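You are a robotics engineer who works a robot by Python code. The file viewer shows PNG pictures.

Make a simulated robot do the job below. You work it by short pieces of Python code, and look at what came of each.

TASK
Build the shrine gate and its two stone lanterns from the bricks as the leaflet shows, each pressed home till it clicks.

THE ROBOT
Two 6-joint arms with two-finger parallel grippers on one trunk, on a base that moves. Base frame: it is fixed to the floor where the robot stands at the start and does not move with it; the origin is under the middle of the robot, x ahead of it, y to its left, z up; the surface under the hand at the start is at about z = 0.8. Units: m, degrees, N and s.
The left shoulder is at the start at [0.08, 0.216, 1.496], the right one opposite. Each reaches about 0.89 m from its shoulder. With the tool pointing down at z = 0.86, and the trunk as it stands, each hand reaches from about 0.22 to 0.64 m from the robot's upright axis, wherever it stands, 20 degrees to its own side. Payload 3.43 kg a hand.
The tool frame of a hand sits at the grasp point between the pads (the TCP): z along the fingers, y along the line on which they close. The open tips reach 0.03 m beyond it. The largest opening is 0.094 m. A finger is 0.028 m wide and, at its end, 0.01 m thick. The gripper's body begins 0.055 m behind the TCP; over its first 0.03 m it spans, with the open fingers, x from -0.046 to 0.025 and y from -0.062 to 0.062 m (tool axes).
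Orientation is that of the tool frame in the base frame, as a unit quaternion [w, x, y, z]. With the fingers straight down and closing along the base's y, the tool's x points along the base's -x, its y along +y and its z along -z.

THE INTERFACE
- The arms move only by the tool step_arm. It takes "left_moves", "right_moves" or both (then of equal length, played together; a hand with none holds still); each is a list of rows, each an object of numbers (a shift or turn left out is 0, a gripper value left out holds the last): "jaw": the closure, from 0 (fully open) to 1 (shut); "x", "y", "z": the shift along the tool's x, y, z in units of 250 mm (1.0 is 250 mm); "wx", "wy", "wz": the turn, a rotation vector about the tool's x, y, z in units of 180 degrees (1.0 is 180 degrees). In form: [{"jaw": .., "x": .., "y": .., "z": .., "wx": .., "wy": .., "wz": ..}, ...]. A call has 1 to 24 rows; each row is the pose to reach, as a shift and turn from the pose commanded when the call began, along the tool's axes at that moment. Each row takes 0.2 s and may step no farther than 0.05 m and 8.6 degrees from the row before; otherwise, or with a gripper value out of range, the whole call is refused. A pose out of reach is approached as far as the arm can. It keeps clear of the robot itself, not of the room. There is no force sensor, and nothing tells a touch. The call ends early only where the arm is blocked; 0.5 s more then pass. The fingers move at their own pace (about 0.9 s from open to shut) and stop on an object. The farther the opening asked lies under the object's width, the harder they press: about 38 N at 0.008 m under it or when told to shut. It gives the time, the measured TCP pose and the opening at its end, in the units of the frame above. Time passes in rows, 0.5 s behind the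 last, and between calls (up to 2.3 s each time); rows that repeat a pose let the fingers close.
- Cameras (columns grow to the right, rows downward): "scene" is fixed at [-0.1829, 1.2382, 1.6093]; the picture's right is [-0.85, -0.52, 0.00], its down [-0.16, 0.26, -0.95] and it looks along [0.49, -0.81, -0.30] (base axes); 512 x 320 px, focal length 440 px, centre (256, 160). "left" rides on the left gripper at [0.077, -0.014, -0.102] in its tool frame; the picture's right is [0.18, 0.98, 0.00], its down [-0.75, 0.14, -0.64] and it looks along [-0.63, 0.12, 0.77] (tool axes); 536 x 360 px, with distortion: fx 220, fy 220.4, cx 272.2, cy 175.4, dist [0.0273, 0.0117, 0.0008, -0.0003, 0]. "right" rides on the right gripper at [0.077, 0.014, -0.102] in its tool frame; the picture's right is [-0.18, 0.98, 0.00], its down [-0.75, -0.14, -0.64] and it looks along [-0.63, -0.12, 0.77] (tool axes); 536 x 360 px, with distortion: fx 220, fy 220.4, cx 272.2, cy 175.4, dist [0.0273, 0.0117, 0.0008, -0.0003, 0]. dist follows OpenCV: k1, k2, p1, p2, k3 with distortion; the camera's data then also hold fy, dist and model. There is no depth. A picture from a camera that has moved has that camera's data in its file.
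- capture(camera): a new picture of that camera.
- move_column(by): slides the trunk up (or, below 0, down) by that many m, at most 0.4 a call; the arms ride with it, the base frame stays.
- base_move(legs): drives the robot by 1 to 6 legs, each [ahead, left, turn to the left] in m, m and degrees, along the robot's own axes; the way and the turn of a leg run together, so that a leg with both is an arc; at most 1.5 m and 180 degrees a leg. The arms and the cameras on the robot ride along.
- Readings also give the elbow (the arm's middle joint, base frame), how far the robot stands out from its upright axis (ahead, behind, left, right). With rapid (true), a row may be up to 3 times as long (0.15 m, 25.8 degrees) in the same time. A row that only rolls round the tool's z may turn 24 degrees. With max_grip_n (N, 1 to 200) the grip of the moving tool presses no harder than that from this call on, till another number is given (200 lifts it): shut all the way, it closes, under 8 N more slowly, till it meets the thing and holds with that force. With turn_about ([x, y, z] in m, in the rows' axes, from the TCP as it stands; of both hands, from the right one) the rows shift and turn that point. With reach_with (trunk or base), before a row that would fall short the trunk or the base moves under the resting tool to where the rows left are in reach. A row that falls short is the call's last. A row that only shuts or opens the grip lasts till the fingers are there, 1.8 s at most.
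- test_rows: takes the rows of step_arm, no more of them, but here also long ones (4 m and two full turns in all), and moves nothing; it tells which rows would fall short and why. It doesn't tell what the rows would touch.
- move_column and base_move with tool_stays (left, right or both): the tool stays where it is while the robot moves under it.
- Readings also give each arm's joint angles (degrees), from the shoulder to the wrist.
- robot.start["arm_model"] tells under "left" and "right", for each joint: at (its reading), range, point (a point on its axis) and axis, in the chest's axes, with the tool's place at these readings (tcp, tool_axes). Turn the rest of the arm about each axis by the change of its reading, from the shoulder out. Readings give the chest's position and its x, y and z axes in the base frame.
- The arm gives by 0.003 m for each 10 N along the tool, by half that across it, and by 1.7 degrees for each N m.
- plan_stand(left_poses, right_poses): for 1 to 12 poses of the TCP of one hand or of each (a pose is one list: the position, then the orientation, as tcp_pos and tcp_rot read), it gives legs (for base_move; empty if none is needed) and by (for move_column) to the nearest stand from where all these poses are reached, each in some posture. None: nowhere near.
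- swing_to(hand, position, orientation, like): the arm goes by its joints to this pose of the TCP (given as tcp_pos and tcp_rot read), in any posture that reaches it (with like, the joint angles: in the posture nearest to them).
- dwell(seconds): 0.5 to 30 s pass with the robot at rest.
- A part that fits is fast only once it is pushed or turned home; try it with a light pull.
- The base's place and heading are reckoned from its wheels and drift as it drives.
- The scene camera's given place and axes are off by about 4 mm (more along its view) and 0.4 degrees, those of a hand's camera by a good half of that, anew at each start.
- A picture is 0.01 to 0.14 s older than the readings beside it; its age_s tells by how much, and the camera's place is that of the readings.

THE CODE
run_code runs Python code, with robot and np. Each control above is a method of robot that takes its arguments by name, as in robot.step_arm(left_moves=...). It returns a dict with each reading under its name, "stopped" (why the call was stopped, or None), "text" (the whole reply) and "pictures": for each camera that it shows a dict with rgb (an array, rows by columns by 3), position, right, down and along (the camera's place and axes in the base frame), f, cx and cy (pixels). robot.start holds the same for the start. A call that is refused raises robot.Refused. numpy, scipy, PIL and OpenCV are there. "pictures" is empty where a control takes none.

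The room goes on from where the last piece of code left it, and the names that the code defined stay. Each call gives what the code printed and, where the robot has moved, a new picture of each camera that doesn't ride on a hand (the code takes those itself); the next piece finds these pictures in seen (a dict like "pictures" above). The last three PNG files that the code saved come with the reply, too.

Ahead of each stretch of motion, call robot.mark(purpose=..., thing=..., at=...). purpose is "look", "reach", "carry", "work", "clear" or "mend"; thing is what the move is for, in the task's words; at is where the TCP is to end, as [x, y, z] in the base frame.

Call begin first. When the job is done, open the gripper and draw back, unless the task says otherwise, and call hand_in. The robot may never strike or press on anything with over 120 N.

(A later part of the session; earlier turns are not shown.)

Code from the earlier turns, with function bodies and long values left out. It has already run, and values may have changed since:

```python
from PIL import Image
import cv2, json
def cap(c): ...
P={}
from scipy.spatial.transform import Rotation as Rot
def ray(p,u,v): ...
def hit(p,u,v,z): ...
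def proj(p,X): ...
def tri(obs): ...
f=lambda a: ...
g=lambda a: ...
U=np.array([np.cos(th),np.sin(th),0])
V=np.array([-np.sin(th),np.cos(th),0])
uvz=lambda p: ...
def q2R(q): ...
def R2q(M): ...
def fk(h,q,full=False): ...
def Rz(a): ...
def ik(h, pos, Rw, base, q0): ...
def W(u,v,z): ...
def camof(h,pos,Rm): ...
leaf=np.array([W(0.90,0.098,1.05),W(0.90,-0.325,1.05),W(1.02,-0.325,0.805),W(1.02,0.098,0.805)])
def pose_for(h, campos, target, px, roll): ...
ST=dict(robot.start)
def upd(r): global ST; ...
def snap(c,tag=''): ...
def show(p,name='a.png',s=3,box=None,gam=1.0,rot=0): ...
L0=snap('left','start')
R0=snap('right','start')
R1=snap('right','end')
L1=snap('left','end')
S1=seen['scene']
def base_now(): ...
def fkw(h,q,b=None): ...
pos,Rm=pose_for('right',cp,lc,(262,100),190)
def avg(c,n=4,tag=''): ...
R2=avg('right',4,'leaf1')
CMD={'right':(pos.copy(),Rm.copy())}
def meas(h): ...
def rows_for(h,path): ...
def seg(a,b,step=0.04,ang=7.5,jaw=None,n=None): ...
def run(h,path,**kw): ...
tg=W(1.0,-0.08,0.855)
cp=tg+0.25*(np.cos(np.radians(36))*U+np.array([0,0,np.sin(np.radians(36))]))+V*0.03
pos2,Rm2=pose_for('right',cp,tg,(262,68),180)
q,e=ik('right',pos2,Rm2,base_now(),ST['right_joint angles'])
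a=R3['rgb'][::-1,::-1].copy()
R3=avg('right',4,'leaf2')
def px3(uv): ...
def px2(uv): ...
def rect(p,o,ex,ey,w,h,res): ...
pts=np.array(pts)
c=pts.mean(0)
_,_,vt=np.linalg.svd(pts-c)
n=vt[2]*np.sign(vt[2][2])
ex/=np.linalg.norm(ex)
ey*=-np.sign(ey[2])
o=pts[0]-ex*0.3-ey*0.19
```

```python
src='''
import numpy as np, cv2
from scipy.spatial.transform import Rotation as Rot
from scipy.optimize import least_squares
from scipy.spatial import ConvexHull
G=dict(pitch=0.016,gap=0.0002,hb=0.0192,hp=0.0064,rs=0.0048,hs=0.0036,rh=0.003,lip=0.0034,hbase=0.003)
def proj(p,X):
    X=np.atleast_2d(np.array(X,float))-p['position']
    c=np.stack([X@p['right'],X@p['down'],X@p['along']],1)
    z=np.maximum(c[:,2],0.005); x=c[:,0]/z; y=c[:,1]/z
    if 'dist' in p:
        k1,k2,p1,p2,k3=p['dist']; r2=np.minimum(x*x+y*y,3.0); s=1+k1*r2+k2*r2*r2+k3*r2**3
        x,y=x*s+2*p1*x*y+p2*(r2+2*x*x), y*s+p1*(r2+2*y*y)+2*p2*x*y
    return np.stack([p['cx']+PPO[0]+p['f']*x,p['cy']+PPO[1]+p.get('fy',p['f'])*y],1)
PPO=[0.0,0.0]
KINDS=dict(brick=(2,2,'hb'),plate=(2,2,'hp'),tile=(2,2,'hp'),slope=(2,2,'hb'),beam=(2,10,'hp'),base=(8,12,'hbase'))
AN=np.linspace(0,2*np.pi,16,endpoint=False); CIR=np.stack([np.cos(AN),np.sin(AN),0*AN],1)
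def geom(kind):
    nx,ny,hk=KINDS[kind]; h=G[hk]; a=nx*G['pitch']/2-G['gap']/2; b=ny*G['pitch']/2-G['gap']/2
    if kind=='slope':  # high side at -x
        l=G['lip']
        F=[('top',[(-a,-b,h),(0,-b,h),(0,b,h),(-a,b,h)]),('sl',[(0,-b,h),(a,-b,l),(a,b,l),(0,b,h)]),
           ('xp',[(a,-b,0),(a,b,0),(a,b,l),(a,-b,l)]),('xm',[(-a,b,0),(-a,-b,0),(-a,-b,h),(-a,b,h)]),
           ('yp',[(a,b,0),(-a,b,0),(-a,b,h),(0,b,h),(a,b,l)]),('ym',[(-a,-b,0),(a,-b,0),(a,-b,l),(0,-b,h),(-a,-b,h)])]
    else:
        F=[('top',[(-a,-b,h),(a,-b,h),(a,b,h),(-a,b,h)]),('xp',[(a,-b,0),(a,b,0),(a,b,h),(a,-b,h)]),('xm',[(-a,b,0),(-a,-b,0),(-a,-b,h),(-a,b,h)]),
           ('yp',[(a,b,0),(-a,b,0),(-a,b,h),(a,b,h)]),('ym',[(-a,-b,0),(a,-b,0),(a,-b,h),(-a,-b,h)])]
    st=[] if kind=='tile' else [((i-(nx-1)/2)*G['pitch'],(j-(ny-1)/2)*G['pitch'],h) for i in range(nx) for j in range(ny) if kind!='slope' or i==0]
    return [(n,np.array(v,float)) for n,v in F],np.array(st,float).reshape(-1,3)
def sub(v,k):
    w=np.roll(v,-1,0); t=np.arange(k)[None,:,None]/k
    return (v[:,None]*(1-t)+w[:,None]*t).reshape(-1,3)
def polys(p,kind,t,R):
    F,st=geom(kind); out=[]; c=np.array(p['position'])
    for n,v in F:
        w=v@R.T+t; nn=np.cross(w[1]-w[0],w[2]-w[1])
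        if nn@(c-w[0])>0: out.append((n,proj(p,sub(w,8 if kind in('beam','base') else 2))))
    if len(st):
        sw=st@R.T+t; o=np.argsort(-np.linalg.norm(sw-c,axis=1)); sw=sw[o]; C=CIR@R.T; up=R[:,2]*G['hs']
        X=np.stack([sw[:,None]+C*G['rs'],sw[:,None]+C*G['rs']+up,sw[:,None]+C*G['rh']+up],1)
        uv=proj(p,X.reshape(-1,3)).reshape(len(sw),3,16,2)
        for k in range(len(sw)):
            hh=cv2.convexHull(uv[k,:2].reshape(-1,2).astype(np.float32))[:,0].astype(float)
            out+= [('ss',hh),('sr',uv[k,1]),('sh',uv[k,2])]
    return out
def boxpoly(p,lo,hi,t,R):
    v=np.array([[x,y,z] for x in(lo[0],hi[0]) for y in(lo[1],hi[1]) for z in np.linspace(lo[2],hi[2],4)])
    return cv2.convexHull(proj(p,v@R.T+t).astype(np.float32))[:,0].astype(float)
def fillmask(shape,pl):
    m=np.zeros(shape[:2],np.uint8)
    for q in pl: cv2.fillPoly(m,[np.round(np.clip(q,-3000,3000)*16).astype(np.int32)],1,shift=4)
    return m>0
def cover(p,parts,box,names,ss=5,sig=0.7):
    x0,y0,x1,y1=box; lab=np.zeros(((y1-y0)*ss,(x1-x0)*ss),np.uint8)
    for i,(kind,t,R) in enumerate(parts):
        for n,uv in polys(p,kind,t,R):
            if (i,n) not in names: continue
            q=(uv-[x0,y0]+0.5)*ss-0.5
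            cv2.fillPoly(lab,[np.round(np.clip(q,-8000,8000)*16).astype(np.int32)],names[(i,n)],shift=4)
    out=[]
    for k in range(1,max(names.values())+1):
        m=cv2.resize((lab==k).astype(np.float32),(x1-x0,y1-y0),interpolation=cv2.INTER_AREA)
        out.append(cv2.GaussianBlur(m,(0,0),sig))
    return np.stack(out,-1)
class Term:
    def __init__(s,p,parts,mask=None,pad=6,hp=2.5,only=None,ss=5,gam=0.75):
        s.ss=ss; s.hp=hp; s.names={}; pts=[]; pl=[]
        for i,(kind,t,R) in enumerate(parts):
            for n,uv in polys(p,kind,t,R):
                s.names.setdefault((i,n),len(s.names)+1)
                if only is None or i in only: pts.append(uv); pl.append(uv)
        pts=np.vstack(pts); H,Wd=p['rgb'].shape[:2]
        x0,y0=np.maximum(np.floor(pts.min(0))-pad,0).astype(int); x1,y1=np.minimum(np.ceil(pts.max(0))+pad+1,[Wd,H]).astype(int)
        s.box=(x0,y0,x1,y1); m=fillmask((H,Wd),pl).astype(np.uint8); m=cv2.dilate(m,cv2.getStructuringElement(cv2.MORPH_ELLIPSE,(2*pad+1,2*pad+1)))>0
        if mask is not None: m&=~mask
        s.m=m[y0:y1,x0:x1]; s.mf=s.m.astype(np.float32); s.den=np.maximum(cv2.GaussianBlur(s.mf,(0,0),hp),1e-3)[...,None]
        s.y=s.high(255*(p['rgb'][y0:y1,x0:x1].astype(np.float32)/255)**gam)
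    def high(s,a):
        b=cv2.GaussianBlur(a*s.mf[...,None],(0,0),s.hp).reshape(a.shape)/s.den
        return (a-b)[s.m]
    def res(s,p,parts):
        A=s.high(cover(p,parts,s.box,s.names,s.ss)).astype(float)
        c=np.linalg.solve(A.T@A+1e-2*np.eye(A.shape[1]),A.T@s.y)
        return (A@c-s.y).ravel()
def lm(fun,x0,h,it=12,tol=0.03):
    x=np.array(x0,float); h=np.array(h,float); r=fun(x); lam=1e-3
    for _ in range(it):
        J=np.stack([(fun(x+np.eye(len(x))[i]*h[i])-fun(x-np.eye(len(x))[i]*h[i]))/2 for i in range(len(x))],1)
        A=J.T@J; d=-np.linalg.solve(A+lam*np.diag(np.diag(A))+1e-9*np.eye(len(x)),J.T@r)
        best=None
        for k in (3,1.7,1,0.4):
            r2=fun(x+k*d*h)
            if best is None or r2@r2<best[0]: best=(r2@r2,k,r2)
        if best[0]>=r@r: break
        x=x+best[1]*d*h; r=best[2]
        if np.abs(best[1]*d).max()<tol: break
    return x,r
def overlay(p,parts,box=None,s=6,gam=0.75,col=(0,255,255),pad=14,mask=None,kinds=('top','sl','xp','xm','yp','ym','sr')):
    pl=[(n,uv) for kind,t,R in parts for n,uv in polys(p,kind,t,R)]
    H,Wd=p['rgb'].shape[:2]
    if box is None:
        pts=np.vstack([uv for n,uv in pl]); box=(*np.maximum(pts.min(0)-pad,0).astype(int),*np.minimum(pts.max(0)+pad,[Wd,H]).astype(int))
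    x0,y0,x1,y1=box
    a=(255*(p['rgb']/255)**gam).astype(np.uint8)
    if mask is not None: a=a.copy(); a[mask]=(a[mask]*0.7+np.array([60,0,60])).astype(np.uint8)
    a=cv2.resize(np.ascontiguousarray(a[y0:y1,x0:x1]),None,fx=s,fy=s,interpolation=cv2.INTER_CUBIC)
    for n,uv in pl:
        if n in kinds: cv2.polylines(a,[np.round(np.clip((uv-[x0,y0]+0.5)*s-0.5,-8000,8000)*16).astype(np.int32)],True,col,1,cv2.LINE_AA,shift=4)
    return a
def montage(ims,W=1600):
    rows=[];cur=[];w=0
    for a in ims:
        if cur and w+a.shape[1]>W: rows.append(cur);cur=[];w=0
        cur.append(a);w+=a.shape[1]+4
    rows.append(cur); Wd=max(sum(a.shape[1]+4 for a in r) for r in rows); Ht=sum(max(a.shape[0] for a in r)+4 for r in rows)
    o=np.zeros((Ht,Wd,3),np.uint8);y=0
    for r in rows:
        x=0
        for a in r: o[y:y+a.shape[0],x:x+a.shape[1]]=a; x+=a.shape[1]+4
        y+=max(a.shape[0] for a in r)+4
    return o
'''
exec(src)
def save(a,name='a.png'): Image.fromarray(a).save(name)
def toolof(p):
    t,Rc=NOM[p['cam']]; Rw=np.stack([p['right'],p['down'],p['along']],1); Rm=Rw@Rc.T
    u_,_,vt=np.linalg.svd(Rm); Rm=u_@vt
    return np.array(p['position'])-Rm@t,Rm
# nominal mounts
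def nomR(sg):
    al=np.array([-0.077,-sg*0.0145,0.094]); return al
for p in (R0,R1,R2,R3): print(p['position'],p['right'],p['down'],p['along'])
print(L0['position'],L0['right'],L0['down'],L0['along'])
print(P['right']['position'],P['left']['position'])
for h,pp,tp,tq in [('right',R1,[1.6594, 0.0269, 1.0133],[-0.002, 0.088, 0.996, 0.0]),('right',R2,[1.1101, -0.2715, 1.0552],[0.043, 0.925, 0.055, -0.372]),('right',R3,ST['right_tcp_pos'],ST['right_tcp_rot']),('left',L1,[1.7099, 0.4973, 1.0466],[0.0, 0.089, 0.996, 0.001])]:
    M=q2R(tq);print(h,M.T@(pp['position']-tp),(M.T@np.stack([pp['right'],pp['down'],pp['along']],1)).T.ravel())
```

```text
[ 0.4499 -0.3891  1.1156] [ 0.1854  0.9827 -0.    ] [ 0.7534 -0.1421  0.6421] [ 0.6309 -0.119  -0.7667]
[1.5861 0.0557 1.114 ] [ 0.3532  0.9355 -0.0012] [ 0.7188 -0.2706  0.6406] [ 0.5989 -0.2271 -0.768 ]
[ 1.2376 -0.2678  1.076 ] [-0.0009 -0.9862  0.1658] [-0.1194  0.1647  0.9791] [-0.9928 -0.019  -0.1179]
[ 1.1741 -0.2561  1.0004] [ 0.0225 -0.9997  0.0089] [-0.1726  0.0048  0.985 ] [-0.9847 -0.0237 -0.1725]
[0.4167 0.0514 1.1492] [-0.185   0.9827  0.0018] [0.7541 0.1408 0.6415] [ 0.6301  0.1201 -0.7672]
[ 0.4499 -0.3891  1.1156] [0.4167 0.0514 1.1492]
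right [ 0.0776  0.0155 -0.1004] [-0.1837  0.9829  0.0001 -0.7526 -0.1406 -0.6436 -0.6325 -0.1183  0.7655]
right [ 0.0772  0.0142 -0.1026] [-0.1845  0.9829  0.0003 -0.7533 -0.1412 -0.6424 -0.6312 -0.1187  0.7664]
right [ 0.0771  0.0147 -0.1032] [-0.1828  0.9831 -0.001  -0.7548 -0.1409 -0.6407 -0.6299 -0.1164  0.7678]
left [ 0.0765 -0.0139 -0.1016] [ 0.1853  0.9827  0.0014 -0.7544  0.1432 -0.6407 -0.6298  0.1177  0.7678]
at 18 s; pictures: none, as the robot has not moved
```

```python
def orth(M):
    u_,_,vt=np.linalg.svd(M); return u_@vt
NOM={h:(np.array([0.077,s*0.0144,-0.102]),orth(np.array([[-s*0.1845,0.9828,0],[-0.7535,-s*0.1414,-0.642],[-0.631,-s*0.1185,0.7666]]).T)) for h,s in (('right',1),('left',-1))}
CAM=dict(NOM)
def nomcam(h,pos=np.zeros(3),Rm=np.eye(3),C=None):
    t,Rc=(C or CAM)[h]; Rc=Rm@Rc; p={k:P[h][k] for k in('f','fy','cx','cy','dist')}; p.update(position=pos+Rm@t,right=Rc[:,0],down=Rc[:,1],along=Rc[:,2]); return p
def gripmask(h,width,grow=0.0015):
    p=nomcam(h); pl=[]; w=width/2; I=np.eye(3); z=np.zeros(3)
    for s in(-1,1):
        ys=sorted([s*(w-grow),s*(w+0.010+grow)]); pl.append(boxpoly(p,(-0.014-grow,ys[0],-0.06),(0.014+grow,ys[1],0.03+grow),z,I))
        ys=sorted([s*(w-grow),s*(w+0.019+grow)]); pl.append(boxpoly(p,(-0.014-grow,ys[0],-0.06),(0.014+grow,ys[1],0.013+grow),z,I))
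    poly=np.array([(0,360),(30,340),(72,283),(92,236),(108,215),(420,176),(440,176),(460,196),(458,270),(536,355),(536,360)],float)
    if h=='left': poly=np.array([(20,360),(66,298),(60,245),(84,205),(100,186),(140,188),(410,222),(432,224),(450,250),(470,305),(525,360)],float)
    pl.append(poly)
    return fillmask((360,536),pl)
ZT=0.800
def fitpart(p,kind,xy,yaws,z=None,mask=None,others=[],pad=5,hs=(0.0005,0.0005,1.5)):
    z=ZT if z is None else z
    mk=lambda x:others+[(kind,np.array([x[0],x[1],z]),Rz(x[2]))]
    best=None
    for yw in yaws:
        x=np.array([xy[0],xy[1],yw])
        T=Term(p,mk(x),mask,pad=pad+4,hp=5,only=[len(others)],ss=3)
        x,r=lm(lambda x:T.res(p,mk(x)),x,np.array(hs)*3,it=6,tol=0.1)
        sc=(r@r)/(T.y**2).sum()
        if best is None or sc<best[0]: best=(sc,x)
    x=best[1];T=Term(p,mk(x),mask,pad=pad,only=[len(others)])
    x,r=lm(lambda x:T.res(p,mk(x)),x,hs)
    return x,(r@r)/(T.y**2).sum(),mk(x)[-1]
mL=gripmask('left',0.094);mR=gripmask('right',0.094)
import time;t0=time.time()
PARTS={}
ims=[]
spec=[('tan2','tile',L0,(688,228)),('slope1','slope',L0,(845,255)),('dg2','plate',L0,(978,308)),('grey1','brick',L0,(780,420)),('white2','brick',L0,(415,285)),('dg1','plate',L0,(560,310)),('tan1','tile',L0,(832,608)),('black2','brick',L0,(672,618)),
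('grey2','brick',R0,(888,72)),('red2','brick',R0,(1060,100)),('red3','brick',R0,(693,335)),('white1','brick',R0,(1502,360)),('slope2','slope',R0,(1345,488)),('blue','brick',R0,(1467,532)),('yellow','brick',R0,(1533,660)),('blackfar','brick',R0,(1503,733))]
for n,k,p,uv in spec:
    c=hit(p,*f(uv),0.81 if k in('brick','slope') else 0.805)
    x,sc,pt=fitpart(p,k,c[:2],np.arange(0,360 if k=='slope' else 90,30),mask=mL if p is L0 else mR)
    PARTS[n]=dict(kind=k,x=x);print(n,x,round(sc,2));ims.append(overlay(p,[pt],s=5,mask=mL if p is L0 else mR))
print(time.time()-t0);save(montage(ims))
save(montage([overlay(L0,[],(0,0,536,360),1.5,mask=mL),overlay(R0,[],(0,0,536,360),1.5,mask=mR)],1700),'b.png')
```

```text
tan2 [ 0.5234  0.0071 60.1557] 0.32
slope1 [  0.52     0.0868 140.2135] 0.22
dg2 [ 0.5371  0.1614 24.3899] 0.18
grey1 [0.6193 0.0696 0.743 ] 0.79
white2 [ 0.5762 -0.1238 32.8121] 0.29
dg1 [  0.5829  -0.0574 -21.2981] 0.23
tan1 [  0.7772   0.1286 -22.3461] 0.25
black2 [ 0.8049  0.0116 -8.1546] 0.1
grey2 [ 0.4856 -0.3698 31.4251] 0.27
red2 [ 0.5071 -0.3053  4.6447] 0.28
red3 [  0.5715  -0.4738 -18.3815] 0.33
white1 [ 0.6601 -0.0934 60.2692] 0.33
slope2 [ 0.7333 -0.1341 58.437 ] 0.15
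blue [  0.7751  -0.0635 -32.4765] 0.25
yellow [ 0.9111  0.0254 86.962 ] 0.43
blackfar [ 1.002   0.0434 58.9785] 0.12
5.268066644668579
at 18 s; pictures: a.png, b.png
```

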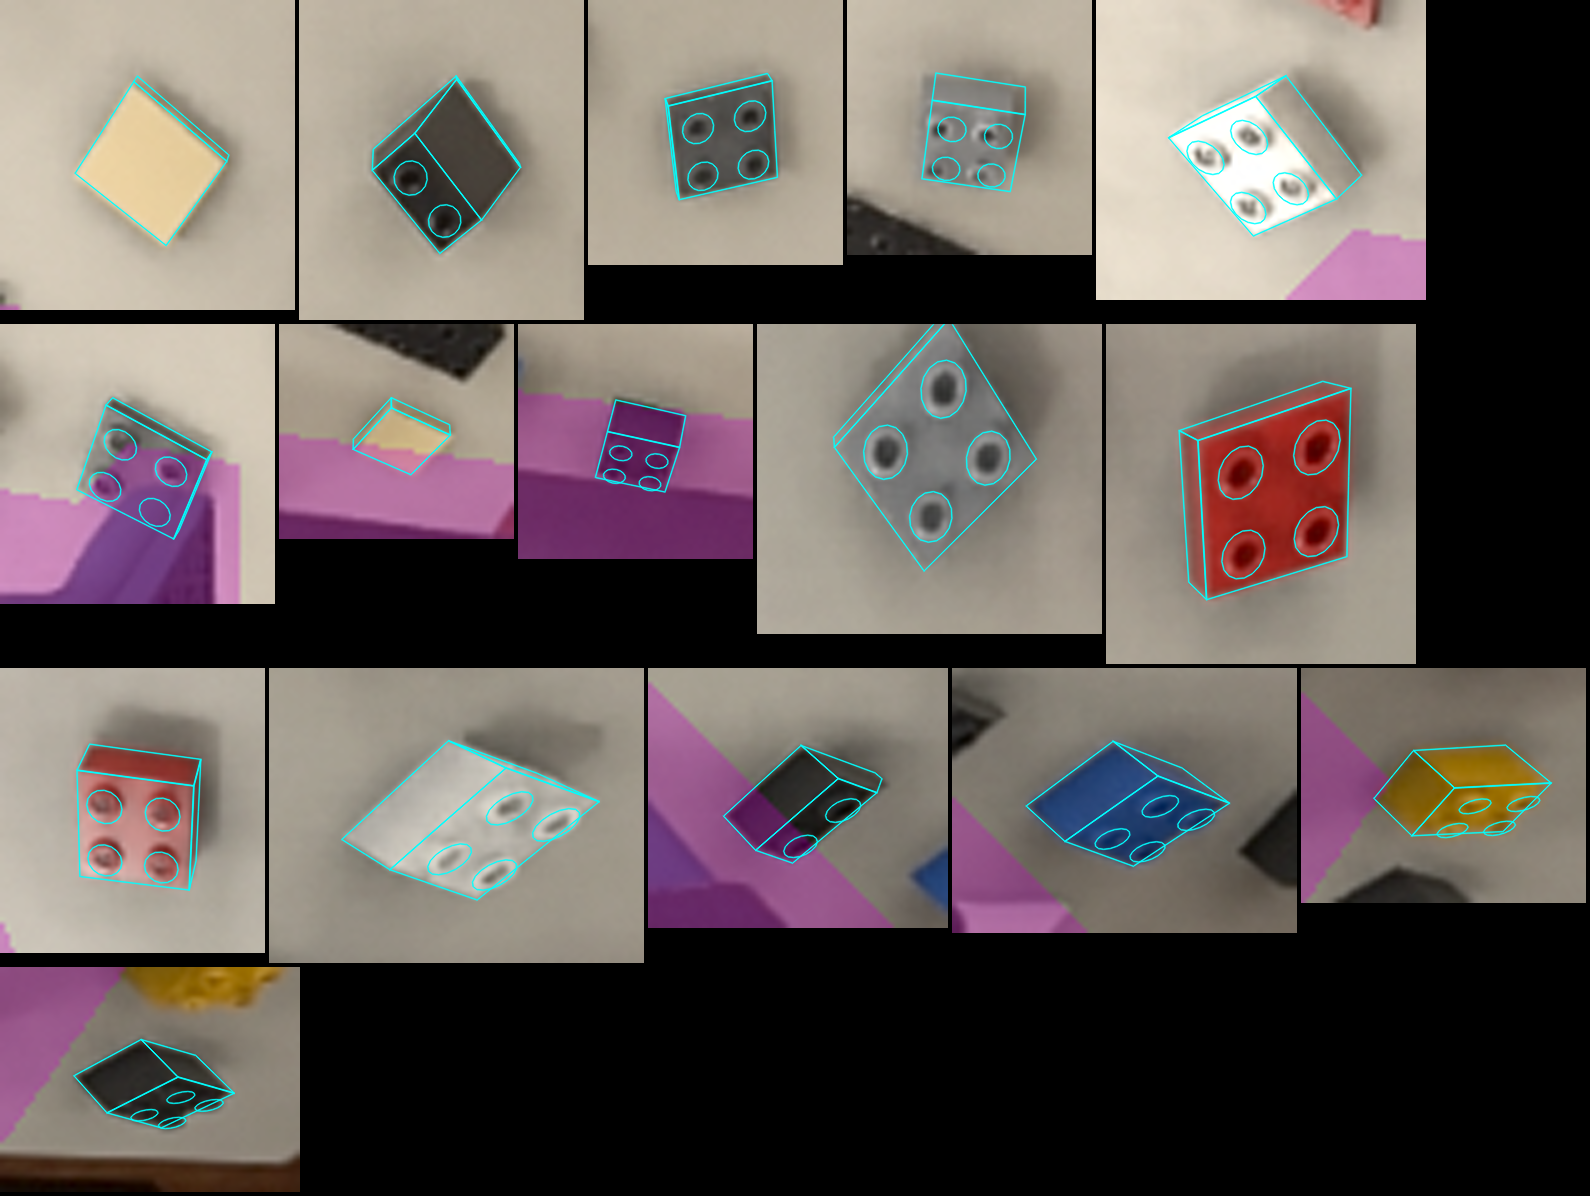

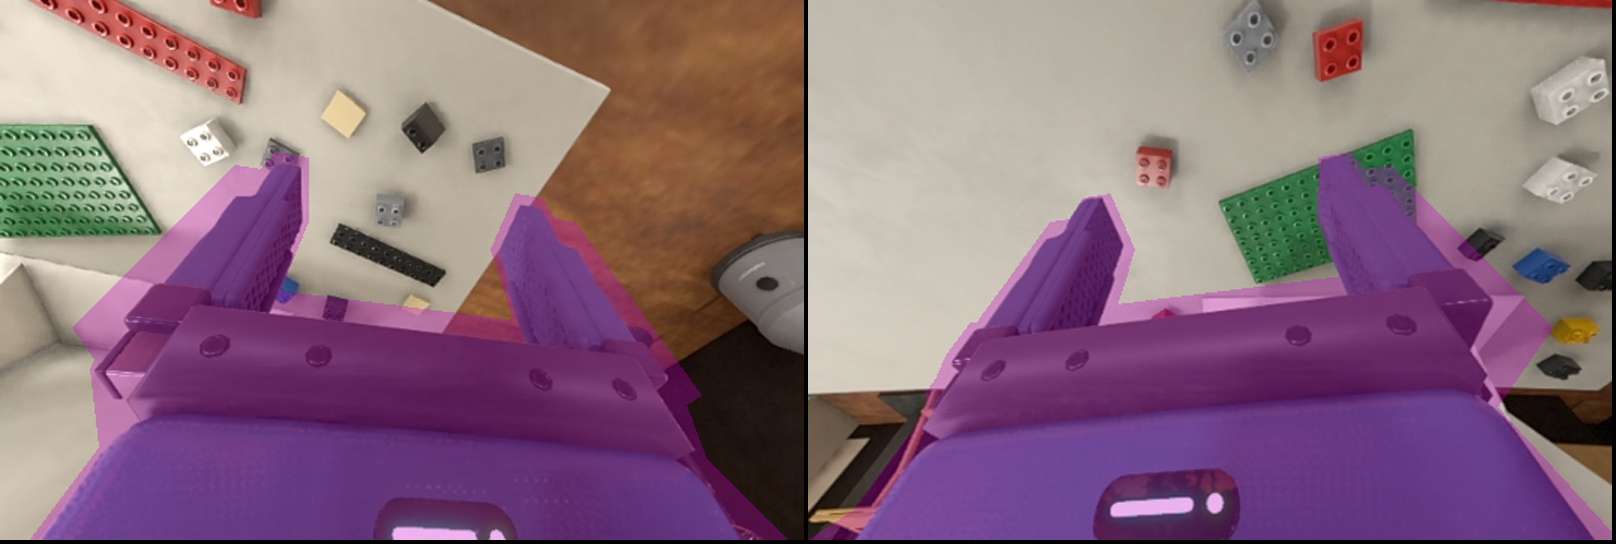

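```python
def pose6(x): return np.array(x[:3]),Rot.from_rotvec(np.radians([x[3],x[4],0])).as_matrix()@Rz(x[5])
def fitbase(p,x0,mask,free=(0,1,2,3,4,5),built=[],it=10,hs=(0.0004,0.0004,0.0004,0.25,0.25,0.25),hp=2.5):
    x0=np.array(x0,float); free=list(free)
    def mk(y):
        x=x0.copy();x[free]=y;t,Rm=pose6(x)
        return [('base',t,Rm)]+[(k,t+Rm@tt,Rm@RR) for k,tt,RR in built]
    T=Term(p,mk(x0[free]),mask,pad=4,ss=3,hp=hp)
    y,r=lm(lambda y:T.res(p,mk(y)),x0[free],np.array(hs)[free],it=it)
    x=x0.copy();x[free]=y
    return x,(r@r)/(T.y**2).sum(),mk(y)
c1=hit(R0,*f((1210,260)),0.802);c3=hit(R0,*f((822,404)),0.802);c4=hit(R0,*f((900,567)),0.802);print(c1,c3,c4,np.linalg.norm(c1-c3),np.linalg.norm(c4-c3))
cc=(c1+c4)/2; yw=np.degrees(np.arctan2(*(c4-c3)[[1,0]]));print(cc,yw)
t0=time.time()
xR,sc,pr=fitbase(R0,[cc[0],cc[1],0.799,0,0,yw],mR);print(xR,sc,time.time()-t0)
xL,sc,pl=fitbase(L0,xR,mL,free=(0,1,5),hs=(0.001,0.001,0.001,.5,.5,.5),hp=4)
xL,sc,pl=fitbase(L0,xL,mL);print(xL,sc)
save(montage([overlay(R0,pr,s=6),overlay(L0,pl,s=5)],1800))
ims=[]
for h,p in(('right',R0),('left',L0)):
    pc=dict(nomcam(h));pc['rgb']=p['rgb']
    for s in(-1,1):
        c=proj(pc,[0,s*0.05,0.02])[0].astype(int);box=(c[0]-40,c[1]-35,c[0]+40,c[1]+45)
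        a=overlay(pc,[],box,9,0.6)
        for X in[(0.014,s*0.047,0.03),(-0.014,s*0.047,0.03),(0.014,s*0.057,0.03),(0.014,s*0.047,0.0),(-0.014,s*0.047,0.0)]:
            uv=(proj(pc,X)[0]-box[:2]+0.5)*9;cv2.circle(a,tuple(uv.astype(int)),3,(255,255,0),-1)
        ims.append(a);print(box)
save(montage(ims),'b.png')
```

```text
[ 0.5847 -0.2317  0.802 ] [ 0.6239 -0.4195  0.802 ] [ 0.7511 -0.3912  0.802 ] 0.191831205393355 0.1303106987506448
[ 0.6679 -0.3115  0.802 ] 12.545286250204207
[ 0.6659 -0.3135  0.8028 -0.0109 -0.4041 12.1119] 0.3179072958471238 0.9704635143280029
[ 0.6676 -0.3137  0.8021  0.11   -0.1254 12.5802] 0.4683839095795454
(np.int64(159), np.int64(123), np.int64(239), np.int64(203))
(np.int64(311), np.int64(99), np.int64(391), np.int64(179))
(np.int64(153), np.int64(99), np.int64(233), np.int64(179))
(np.int64(304), np.int64(123), np.int64(384), np.int64(203))
at 18 s; pictures: a.png, b.png
```

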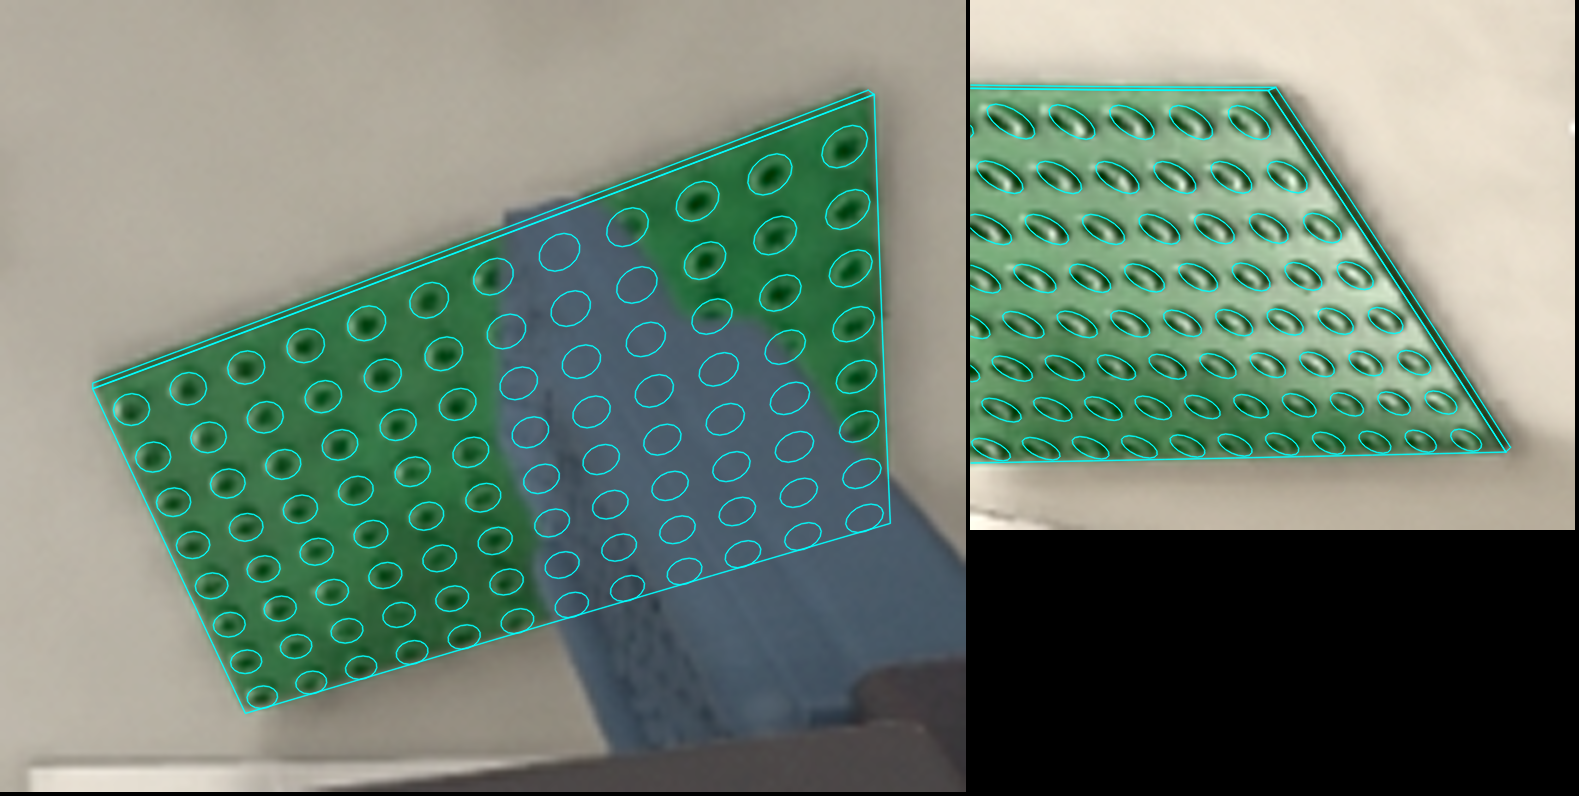

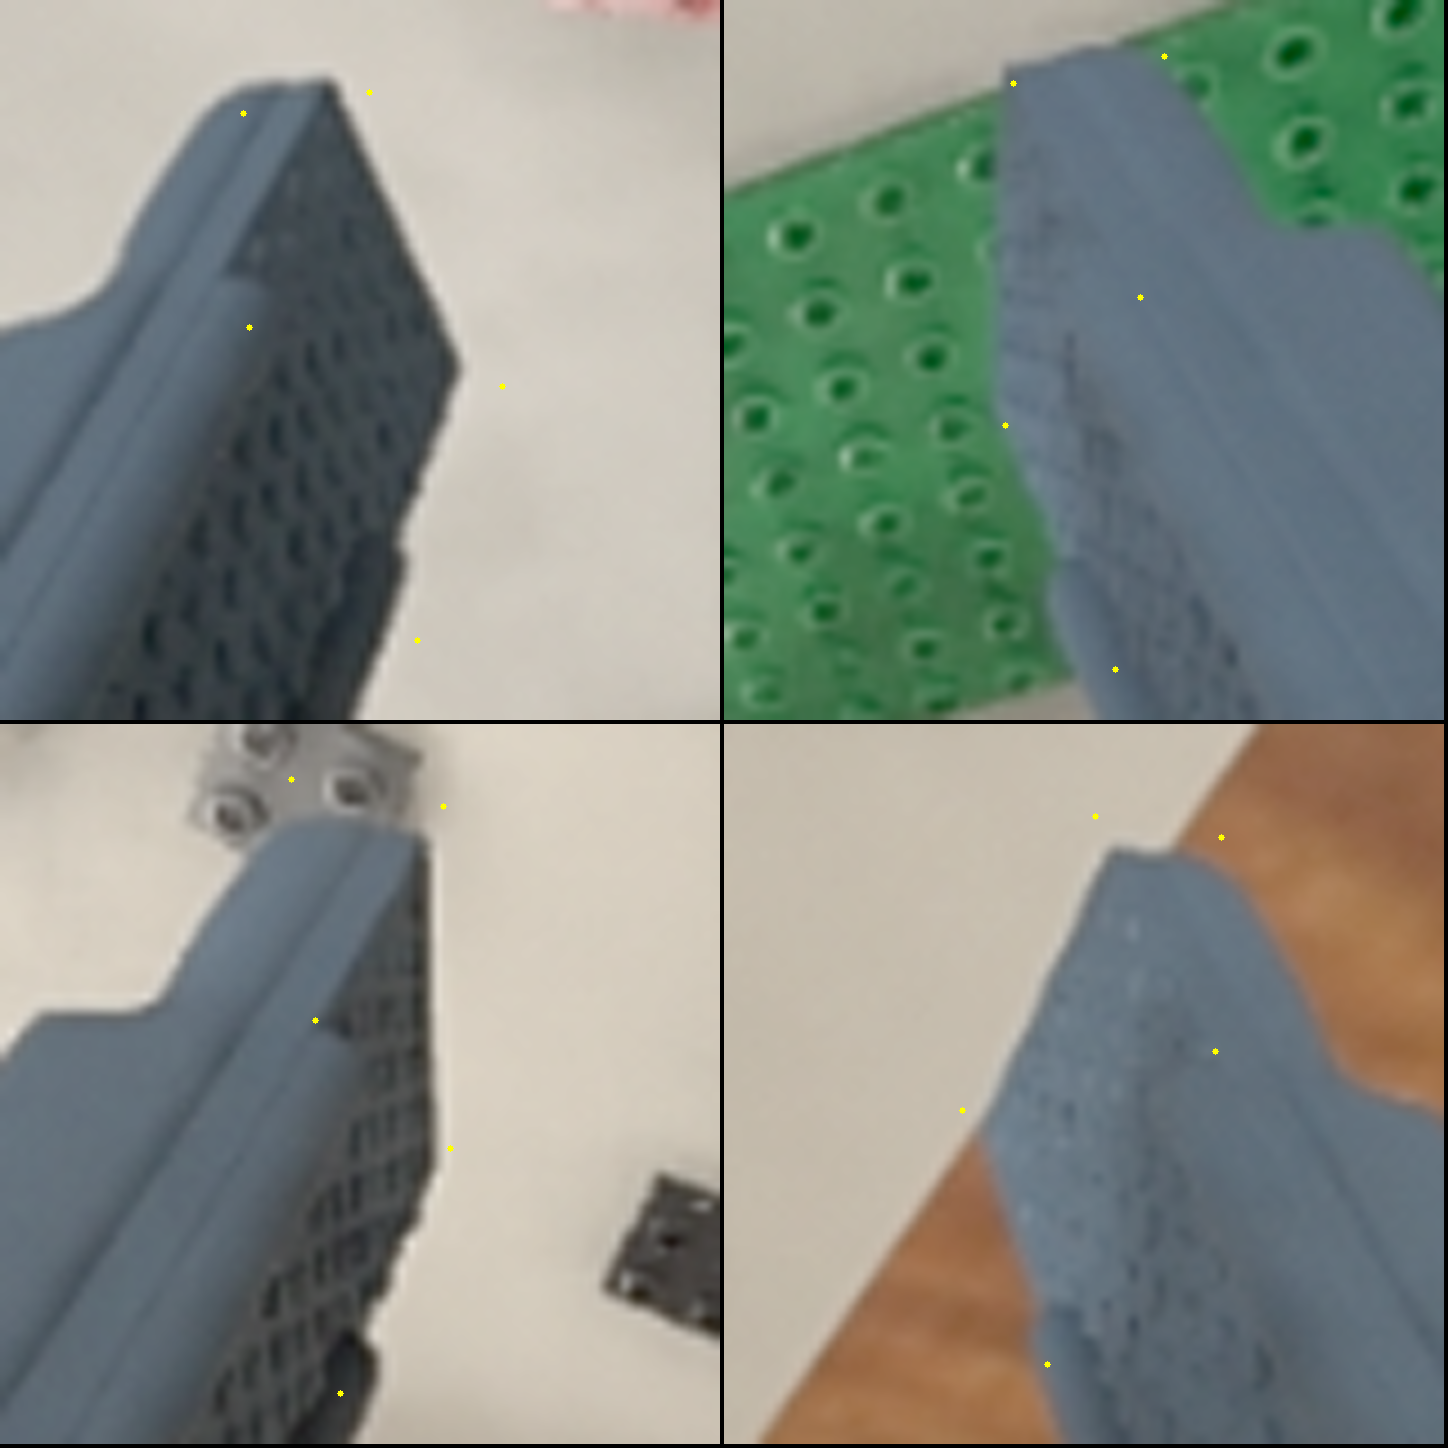

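```python
TIP={'right':[(195.4,131.2),(209.7,163.4),(341.6,105.8),(340.7,144.1)],'left':[(200.1,111.2),(201.1,148.9),(346.6,136.3),(332.1,167.8)]}
TX=np.array([(0.014,-0.047,0.03),(-0.014,-0.047,0.03),(0.014,0.047,0.03),(-0.014,0.047,0.03)])
CAM=dict(NOM)
for h in TIP:
    def res(x):
        C={h:(NOM[h][0]+x[:3]/1000,Rot.from_rotvec(np.radians(x[3:6])).as_matrix()@NOM[h][1])}
        return np.r_[(proj(nomcam(h,C=C),TX*[1+x[6]/14,1,1])-TIP[h]).ravel()/0.5,x[:3]/2.5,x[3:6]/0.25,x[6]/0.5]
    s=least_squares(res,np.zeros(7));print(h,s.x,s.fun[:8]*0.5)
    CAM[h]=(NOM[h][0]+s.x[:3]/1000,Rot.from_rotvec(np.radians(s.x[3:6])).as_matrix()@NOM[h][1])
def cal(p,tool=None):
    pos,Rm=tool or toolof(p); q=dict(p); q.update(nomcam(p['cam'],pos,Rm)); return q
for p,m in((R0,mR),(L0,mL)):
    print(fitbase(cal(p),xR,m)[:2])
# remaining parts from scene / left
def sc_px(uv): return (uv[0]/7+140-.43,uv[1]/7+160-.43)
off=np.mean([PARTS[n]['x'][:2]-hit(S1,*sc_px(uv),0.81)[:2] for n,uv in [('red2',(1158,425)),('grey2',(1236,393)),('white1',(755,508)),('blue',(560,480)),('red3',(1178,306))]],0);print(off)
ims=[]
for n,k,uv in [('red1','brick',(1085,615)),('redfar','brick',(196,552)),('red4','brick',(915,216)),('red5','brick',(931,174)),('redbeam','beam',(1067,540)),('blackbeam','beam',(522,632))]:
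    c=hit(S1,*sc_px(uv),0.81 if k=='brick' else 0.805)
    x,sc,pt=fitpart(S1,k,c[:2],np.arange(0,90,30) if k=='brick' else [-20,-10,0],hs=(0.001,0.001,2),pad=3)
    ims.append(overlay(S1,[pt],s=8,pad=8));x[:2]+=off;PARTS[n]=dict(kind=k,x=x);print(n,x,sc)
for n in('redbeam','blackbeam','grey1'):
    x,sc,pt=fitpart(L0,PARTS[n]['kind'],PARTS[n]['x'][:2]-(0,0.002*(n=='grey1')),[PARTS[n]['x'][2]],mask=mL,hs=(0.0005,0.0005,0.5));print(n,x,sc);ims.append(overlay(L0,[pt],s=4));PARTS[n]['x']=x
save(montage(ims))
for n,d in PARTS.items(): print(n,np.round(uvz(np.r_[d['x'][:2],0])[:2],3),round(d['x'][2]+10,1))
```

```text
right [-2.8967  1.168   2.3413  0.0376 -0.0299 -0.1898 -0.4274] [-0.2094 -0.1208  0.4905  0.3343 -0.1327  0.0838 -0.0415 -0.2663]
left [-0.2924 -0.146   4.3411 -0.0767  0.0407  0.1423 -0.4164] [ 0.0802  0.0184  0.1504 -0.2921 -0.0294 -0.1907 -0.2331  0.4287]
(array([ 0.6682, -0.3119,  0.8012,  0.1245, -0.1526, 12.4722]), np.float64(0.3457523550324792))
(array([ 0.6655, -0.3132,  0.8006,  0.1745,  0.1905, 12.2687]), np.float64(0.44378038909629675))
[-0.0028 -0.0079]
red1 [ 0.444  -0.0773 -1.3761] 0.4156761668290468
redfar [  0.8903   0.1144 -16.0659] 0.34586268657140634
red4 [ 0.7988 -0.5335 15.3353] 0.5904626426241532
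red5 [ 0.8308 -0.6027 45.8624] 0.5239763989215538
redbeam [  0.4953  -0.1605 -15.9189] 0.3837448940387229
blackbeam [  0.6923   0.08   -19.089 ] 0.4222955662948373
redbeam [  0.4958  -0.1632 -16.3822] 0.29760952877768165
blackbeam [  0.6939   0.0781 -19.1273] 0.1632248176199073
grey1 [0.6204 0.0657 1.8763] 0.503902995169943
tan2 [0.514 0.098] 70.2
slope1 [0.497 0.176] 150.2
dg2 [0.501 0.252] 34.4
grey1 [0.6   0.172] 11.9
white2 [ 0.589 -0.022] 42.8
dg1 [0.584 0.045] -11.3
tan1 [0.743 0.262] -12.3
black2 [0.791 0.151] 1.8
grey2 [ 0.542 -0.28 ] 41.4
red2 [ 0.552 -0.213] 14.6
red3 [ 0.645 -0.367] -8.4
white1 [0.666 0.023] 70.3
slope2 [ 0.745 -0.005] 68.4
blue [0.774 0.072] -22.5
yellow [0.893 0.183] 97.0
blackfar [0.979 0.217] 69.0
red1 [0.451 0.001] 8.6
redfar [0.857 0.267] -6.1
red4 [ 0.879 -0.387] 25.3
red5 [ 0.923 -0.449] 55.9
redbeam [ 0.517 -0.075] -6.4
blackbeam [0.67  0.197] -9.1
at 18 s; pictures: a.png
```

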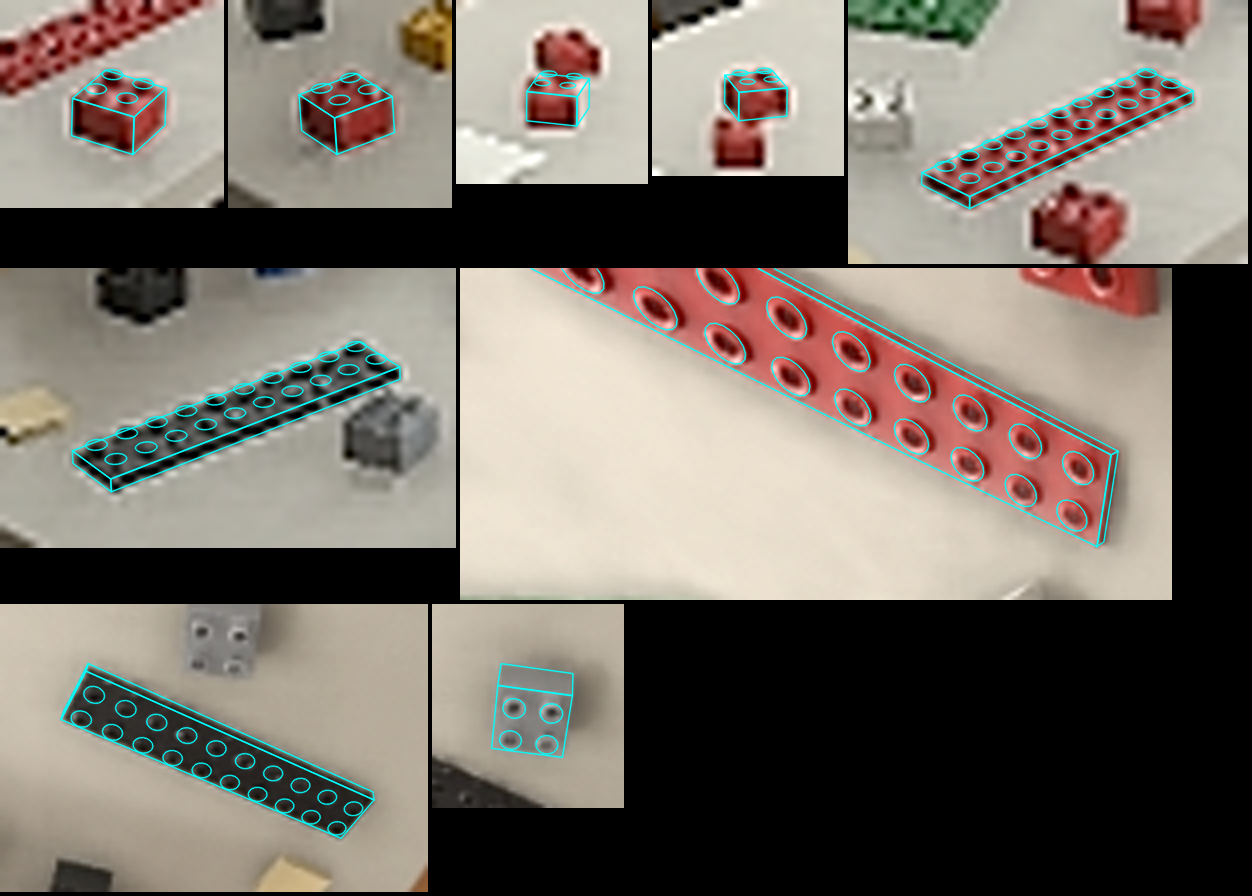

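```python
DOWN=np.diag([-1.,1,-1])
def TR(psi): return Rz(psi)@DOWN
def fl(x): return [float(v) for v in x]
b=base_now();print(uvz(np.array([b[0],b[1],0])),b)
back=0.50
bf=PARTS['blackfar']['x']; psi=bf[2]-90
hd=np.radians(b[2]);fw=np.array([np.cos(hd),np.sin(hd),0])
hov=np.array([bf[0]+0.005,bf[1]+0.005,0.93])
pos=hov+back*fw
q,e=ik('right',pos,TR(psi),b,[44,15,0,60,0,-75,-20]);print(q,e)
b2=(b[0]-back*fw[0],b[1]-back*fw[1],b[2],b[3])
print(ik('right',[bf[0],bf[1],0.836],TR(psi),b2,q))
qs=np.array(ST['right_joint angles'])
for s in np.linspace(0,1,6):
    p_,R_,pts=fkw('right',qs+(q-qs)*s);print(uvz(p_+0.03*R_[:,2]),uvz(pts[5]))
assert e<1e-3
robot.mark(purpose='reach',thing='black brick',at=fl([bf[0],bf[1],0.838]))
upd(robot.swing_to(hand='right',position=fl(pos),orientation=R2q(TR(psi)),like=fl(q)))
r=upd(robot.base_move(legs=[[-back,0,0]]));print(r['text'])
R4=snap('right','hover blackfar');show(R4,'a.png',2.5)
```

```text
[1.103  0.7212 0.    ] (1.2115, 0.5187, np.float64(-10.154687478414086), 1.4948)
[ 43.1934   9.1939   0.      85.9599  -0.0037 -95.1761 -22.3326] 5.386487822864664e-14
(array([ 44.16  ,  12.4515,   0.    ,  64.3975,  -0.004 , -76.8713, -23.298 ]), np.float64(2.070200687071336e-13))
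[ 1.0584 -0.077   0.9495] [ 1.2066 -0.0454  1.1291]
[ 1.1668 -0.0545  0.926 ] [ 1.2865 -0.0137  1.1241]
[ 1.2684 -0.0114  0.9084] [1.3563 0.0318 1.1221]
[1.3581 0.051  0.8978] [1.4134 0.0883 1.1232]
[1.4312 0.1299 0.8949] [1.456  0.1527 1.1274]
[1.4833 0.2212 0.9   ] [1.4832 0.2212 1.135 ]
clock: 24.2
left_tcp_pos: [1.204, 0.5915, 1.0468]
left_tcp_rot: [0.001, 0.085, 0.996, 0.0]
left_grip_width: 0.094
left_joint angles: [-19.7, 15.8, 0.0, 98.1, 0.0, -114.0, 19.7]
left_elbow: [0.9386, 0.7392, 1.1555]
right_tcp_pos: [0.997, 0.0522, 0.9296]
right_tcp_rot: [0.0, 0.264, 0.965, -0.002]
right_grip_width: 0.094
right_joint angles: [43.2, 9.1, 0.0, 86.0, -0.2, -94.9, -22.4]
right_elbow: [0.8066, 0.3104, 1.1456]
trunk travel left (down, up): [-0.827, 0.013]
robot x, y, heading: [0.7026, 0.6095, -9.8]
stands out: [0.543, 0.408, 0.315, 0.563]
chest position: [0.7059, 0.6094, 1.4952]
chest axes: [[0.9856, -0.1693, 0.0012], [0.1693, 0.9856, 0.0001], [-0.0012, 0.0001, 1.0]]
at 24 s; pictures: scene, a.png
```

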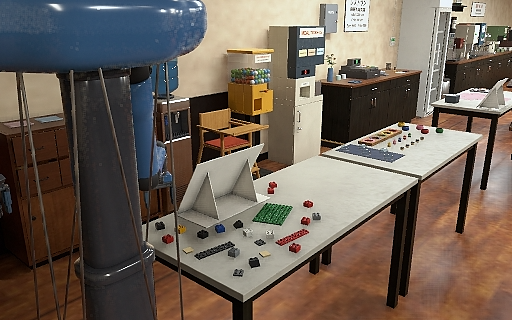

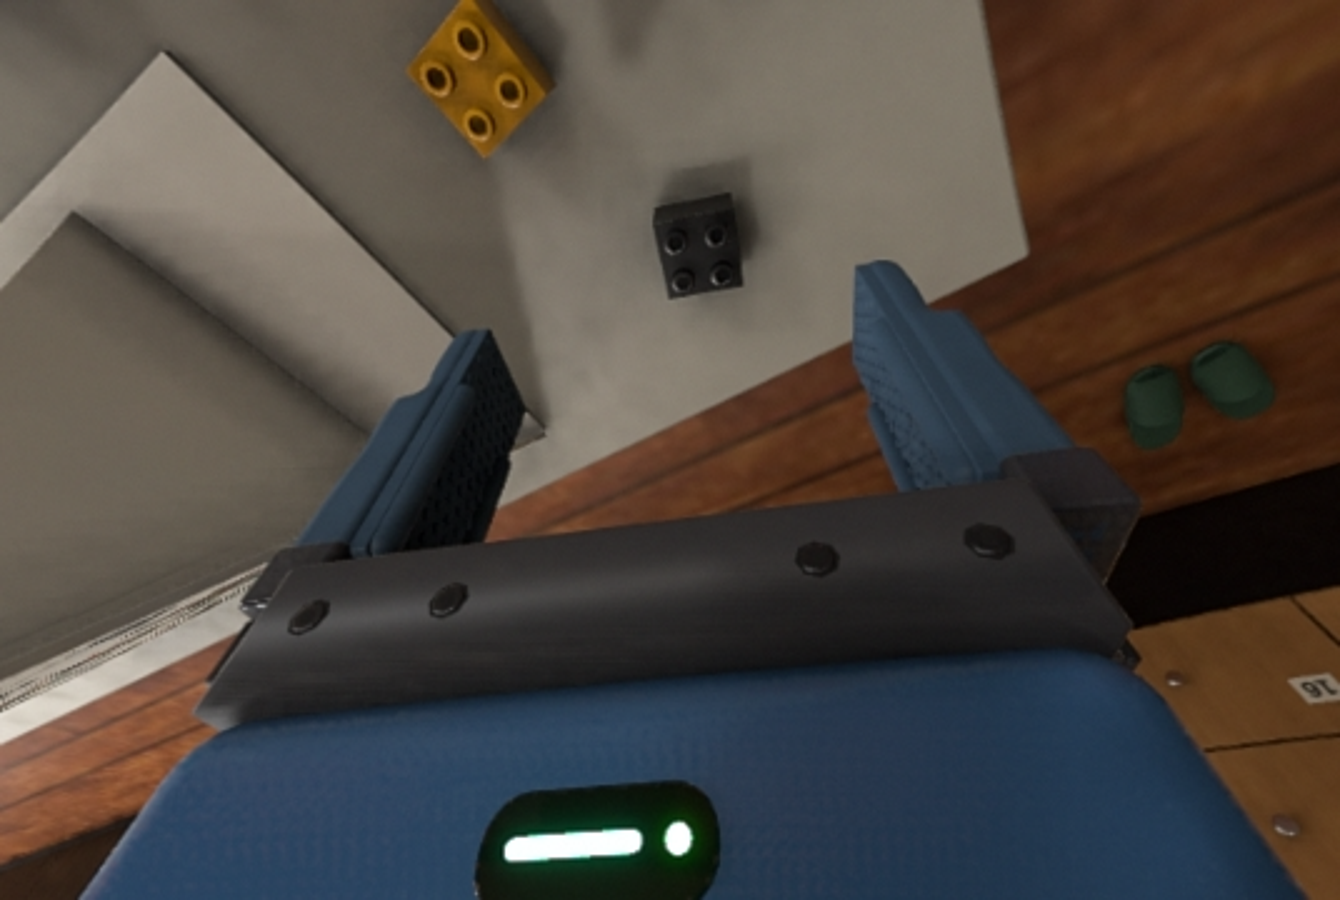

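```python
R4b=avg('right',3,'hover blackfar');print(R4['position'],R4b['position'],ST['right_tcp_pos'],toolof(R4)[0],toolof(R4b)[0],fkw('right',ST['right_joint angles'])[0])
def gripmask(h,width,grow=0.0012):
    p=nomcam(h); pl=[]; w=width/2; I=np.eye(3); z=np.zeros(3)
    for s in(-1,1):
        ys=sorted([s*(w-grow),s*(w+0.0105+grow)]); pl.append(boxpoly(p,(-0.0137-grow,ys[0],-0.05),(0.0137+grow,ys[1],0.03+grow),z,I))
        ys=sorted([s*(w-grow),s*(w+0.018+grow)]); pl.append(boxpoly(p,(-0.0137-grow,ys[0],-0.045),(0.0137+grow,ys[1],0.012+grow),z,I))
    poly=np.array([(20,360),(70,283),(92,236),(106,214),(200,212),(360,190),(400,176),(440,174),(460,196),(458,270),(536,355),(536,360)],float)
    if h=='left': poly=np.array([(20,360),(66,298),(60,245),(84,205),(100,186),(140,186),(180,202),(345,222),(432,222),(450,250),(470,305),(525,360)],float)
    pl.append(poly)
    return fillmask((360,536),pl)
mL=gripmask('left',0.094);mR=gripmask('right',0.094)
def fit4(p,kind,x0,mask,others=[],free=(0,1,2,5),pad=4,hp=2.5):
    x0=np.array(x0,float);free=list(free)
    def mk(y):
        x=x0.copy();x[free]=y;return others+[(kind,*pose6(x))]
    T=Term(p,mk(x0[free]),mask,pad=pad,only=[len(others)],hp=hp)
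    y,r=lm(lambda y:T.res(p,mk(y)),x0[free],np.array([.0003,.0003,.0004,1,1,0.8 if kind!='beam' else 0.3])[free],it=15)
    x=x0.copy();x[free]=y
    return x,(r@r)/(T.y**2).sum(),mk(y)[-1]
p=cal(R4b);ims=[]
for n,uv in(('blackfar',(698/2.5,248/2.5)),('yellow',(480/2.5,78/2.5))):
    c=hit(p,*uv,0.815);x,sc,pt=fitpart(p,'brick',c[:2],[PARTS[n]['x'][2]],mask=mR);print(n,x,sc,PARTS[n]['x'])
    x4,sc,pt=fit4(p,'brick',[x[0],x[1],ZT,0,0,x[2]],mR);print(x4,sc);ims.append(overlay(p,[pt],s=9))
    if n=='blackfar': xb=x
def resG(y):
    G.update(rs=y[4],hs=y[5],rh=y[6],gap=y[7]);return T.res(p,[('brick',np.array(y[:3]),Rz(y[3]))])
G0=dict(G);T=Term(p,[pt],mR,pad=4)
y,r=lm(resG,[*x4[:3],x4[5],G['rs'],G['hs'],G['rh'],G['gap']],[.0003,.0003,.0004,.8,.0002,.0003,.0002,.0003],it=20);print(y*1000,(r@r)/(T.y**2).sum());G.update(G0)
save(montage(ims));S2=seen['scene'];show(S2,'b.png',4,(0,0,220,320),0.6)
```

```text
diff 7.420605306799336
[0.9375 0.1038 1.032 ] [0.9375 0.1038 1.032 ] [0.997, 0.0522, 0.9296] [0.9966 0.0518 0.9303] [0.9966 0.0518 0.9303] [0.9971 0.0524 0.9299]
blackfar [ 1.0084  0.0529 59.3617] 0.5282935826349517 [ 1.002   0.0434 58.9785]
[ 1.0105  0.0511  0.7933  0.      0.     59.6762] 0.37183612540233857
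yellow [ 0.9185  0.0344 86.6445] 0.2321835923418397 [ 0.9111  0.0254 86.962 ]
[ 0.9182  0.0333  0.7967  0.      0.     86.708 ] 0.18729981217114536
[  918.2195    33.4087   795.6453 86665.8019     4.5806     4.9401     3.0362     0.3282] 0.16919051281618988
at 24 s; pictures: a.png, b.png
```

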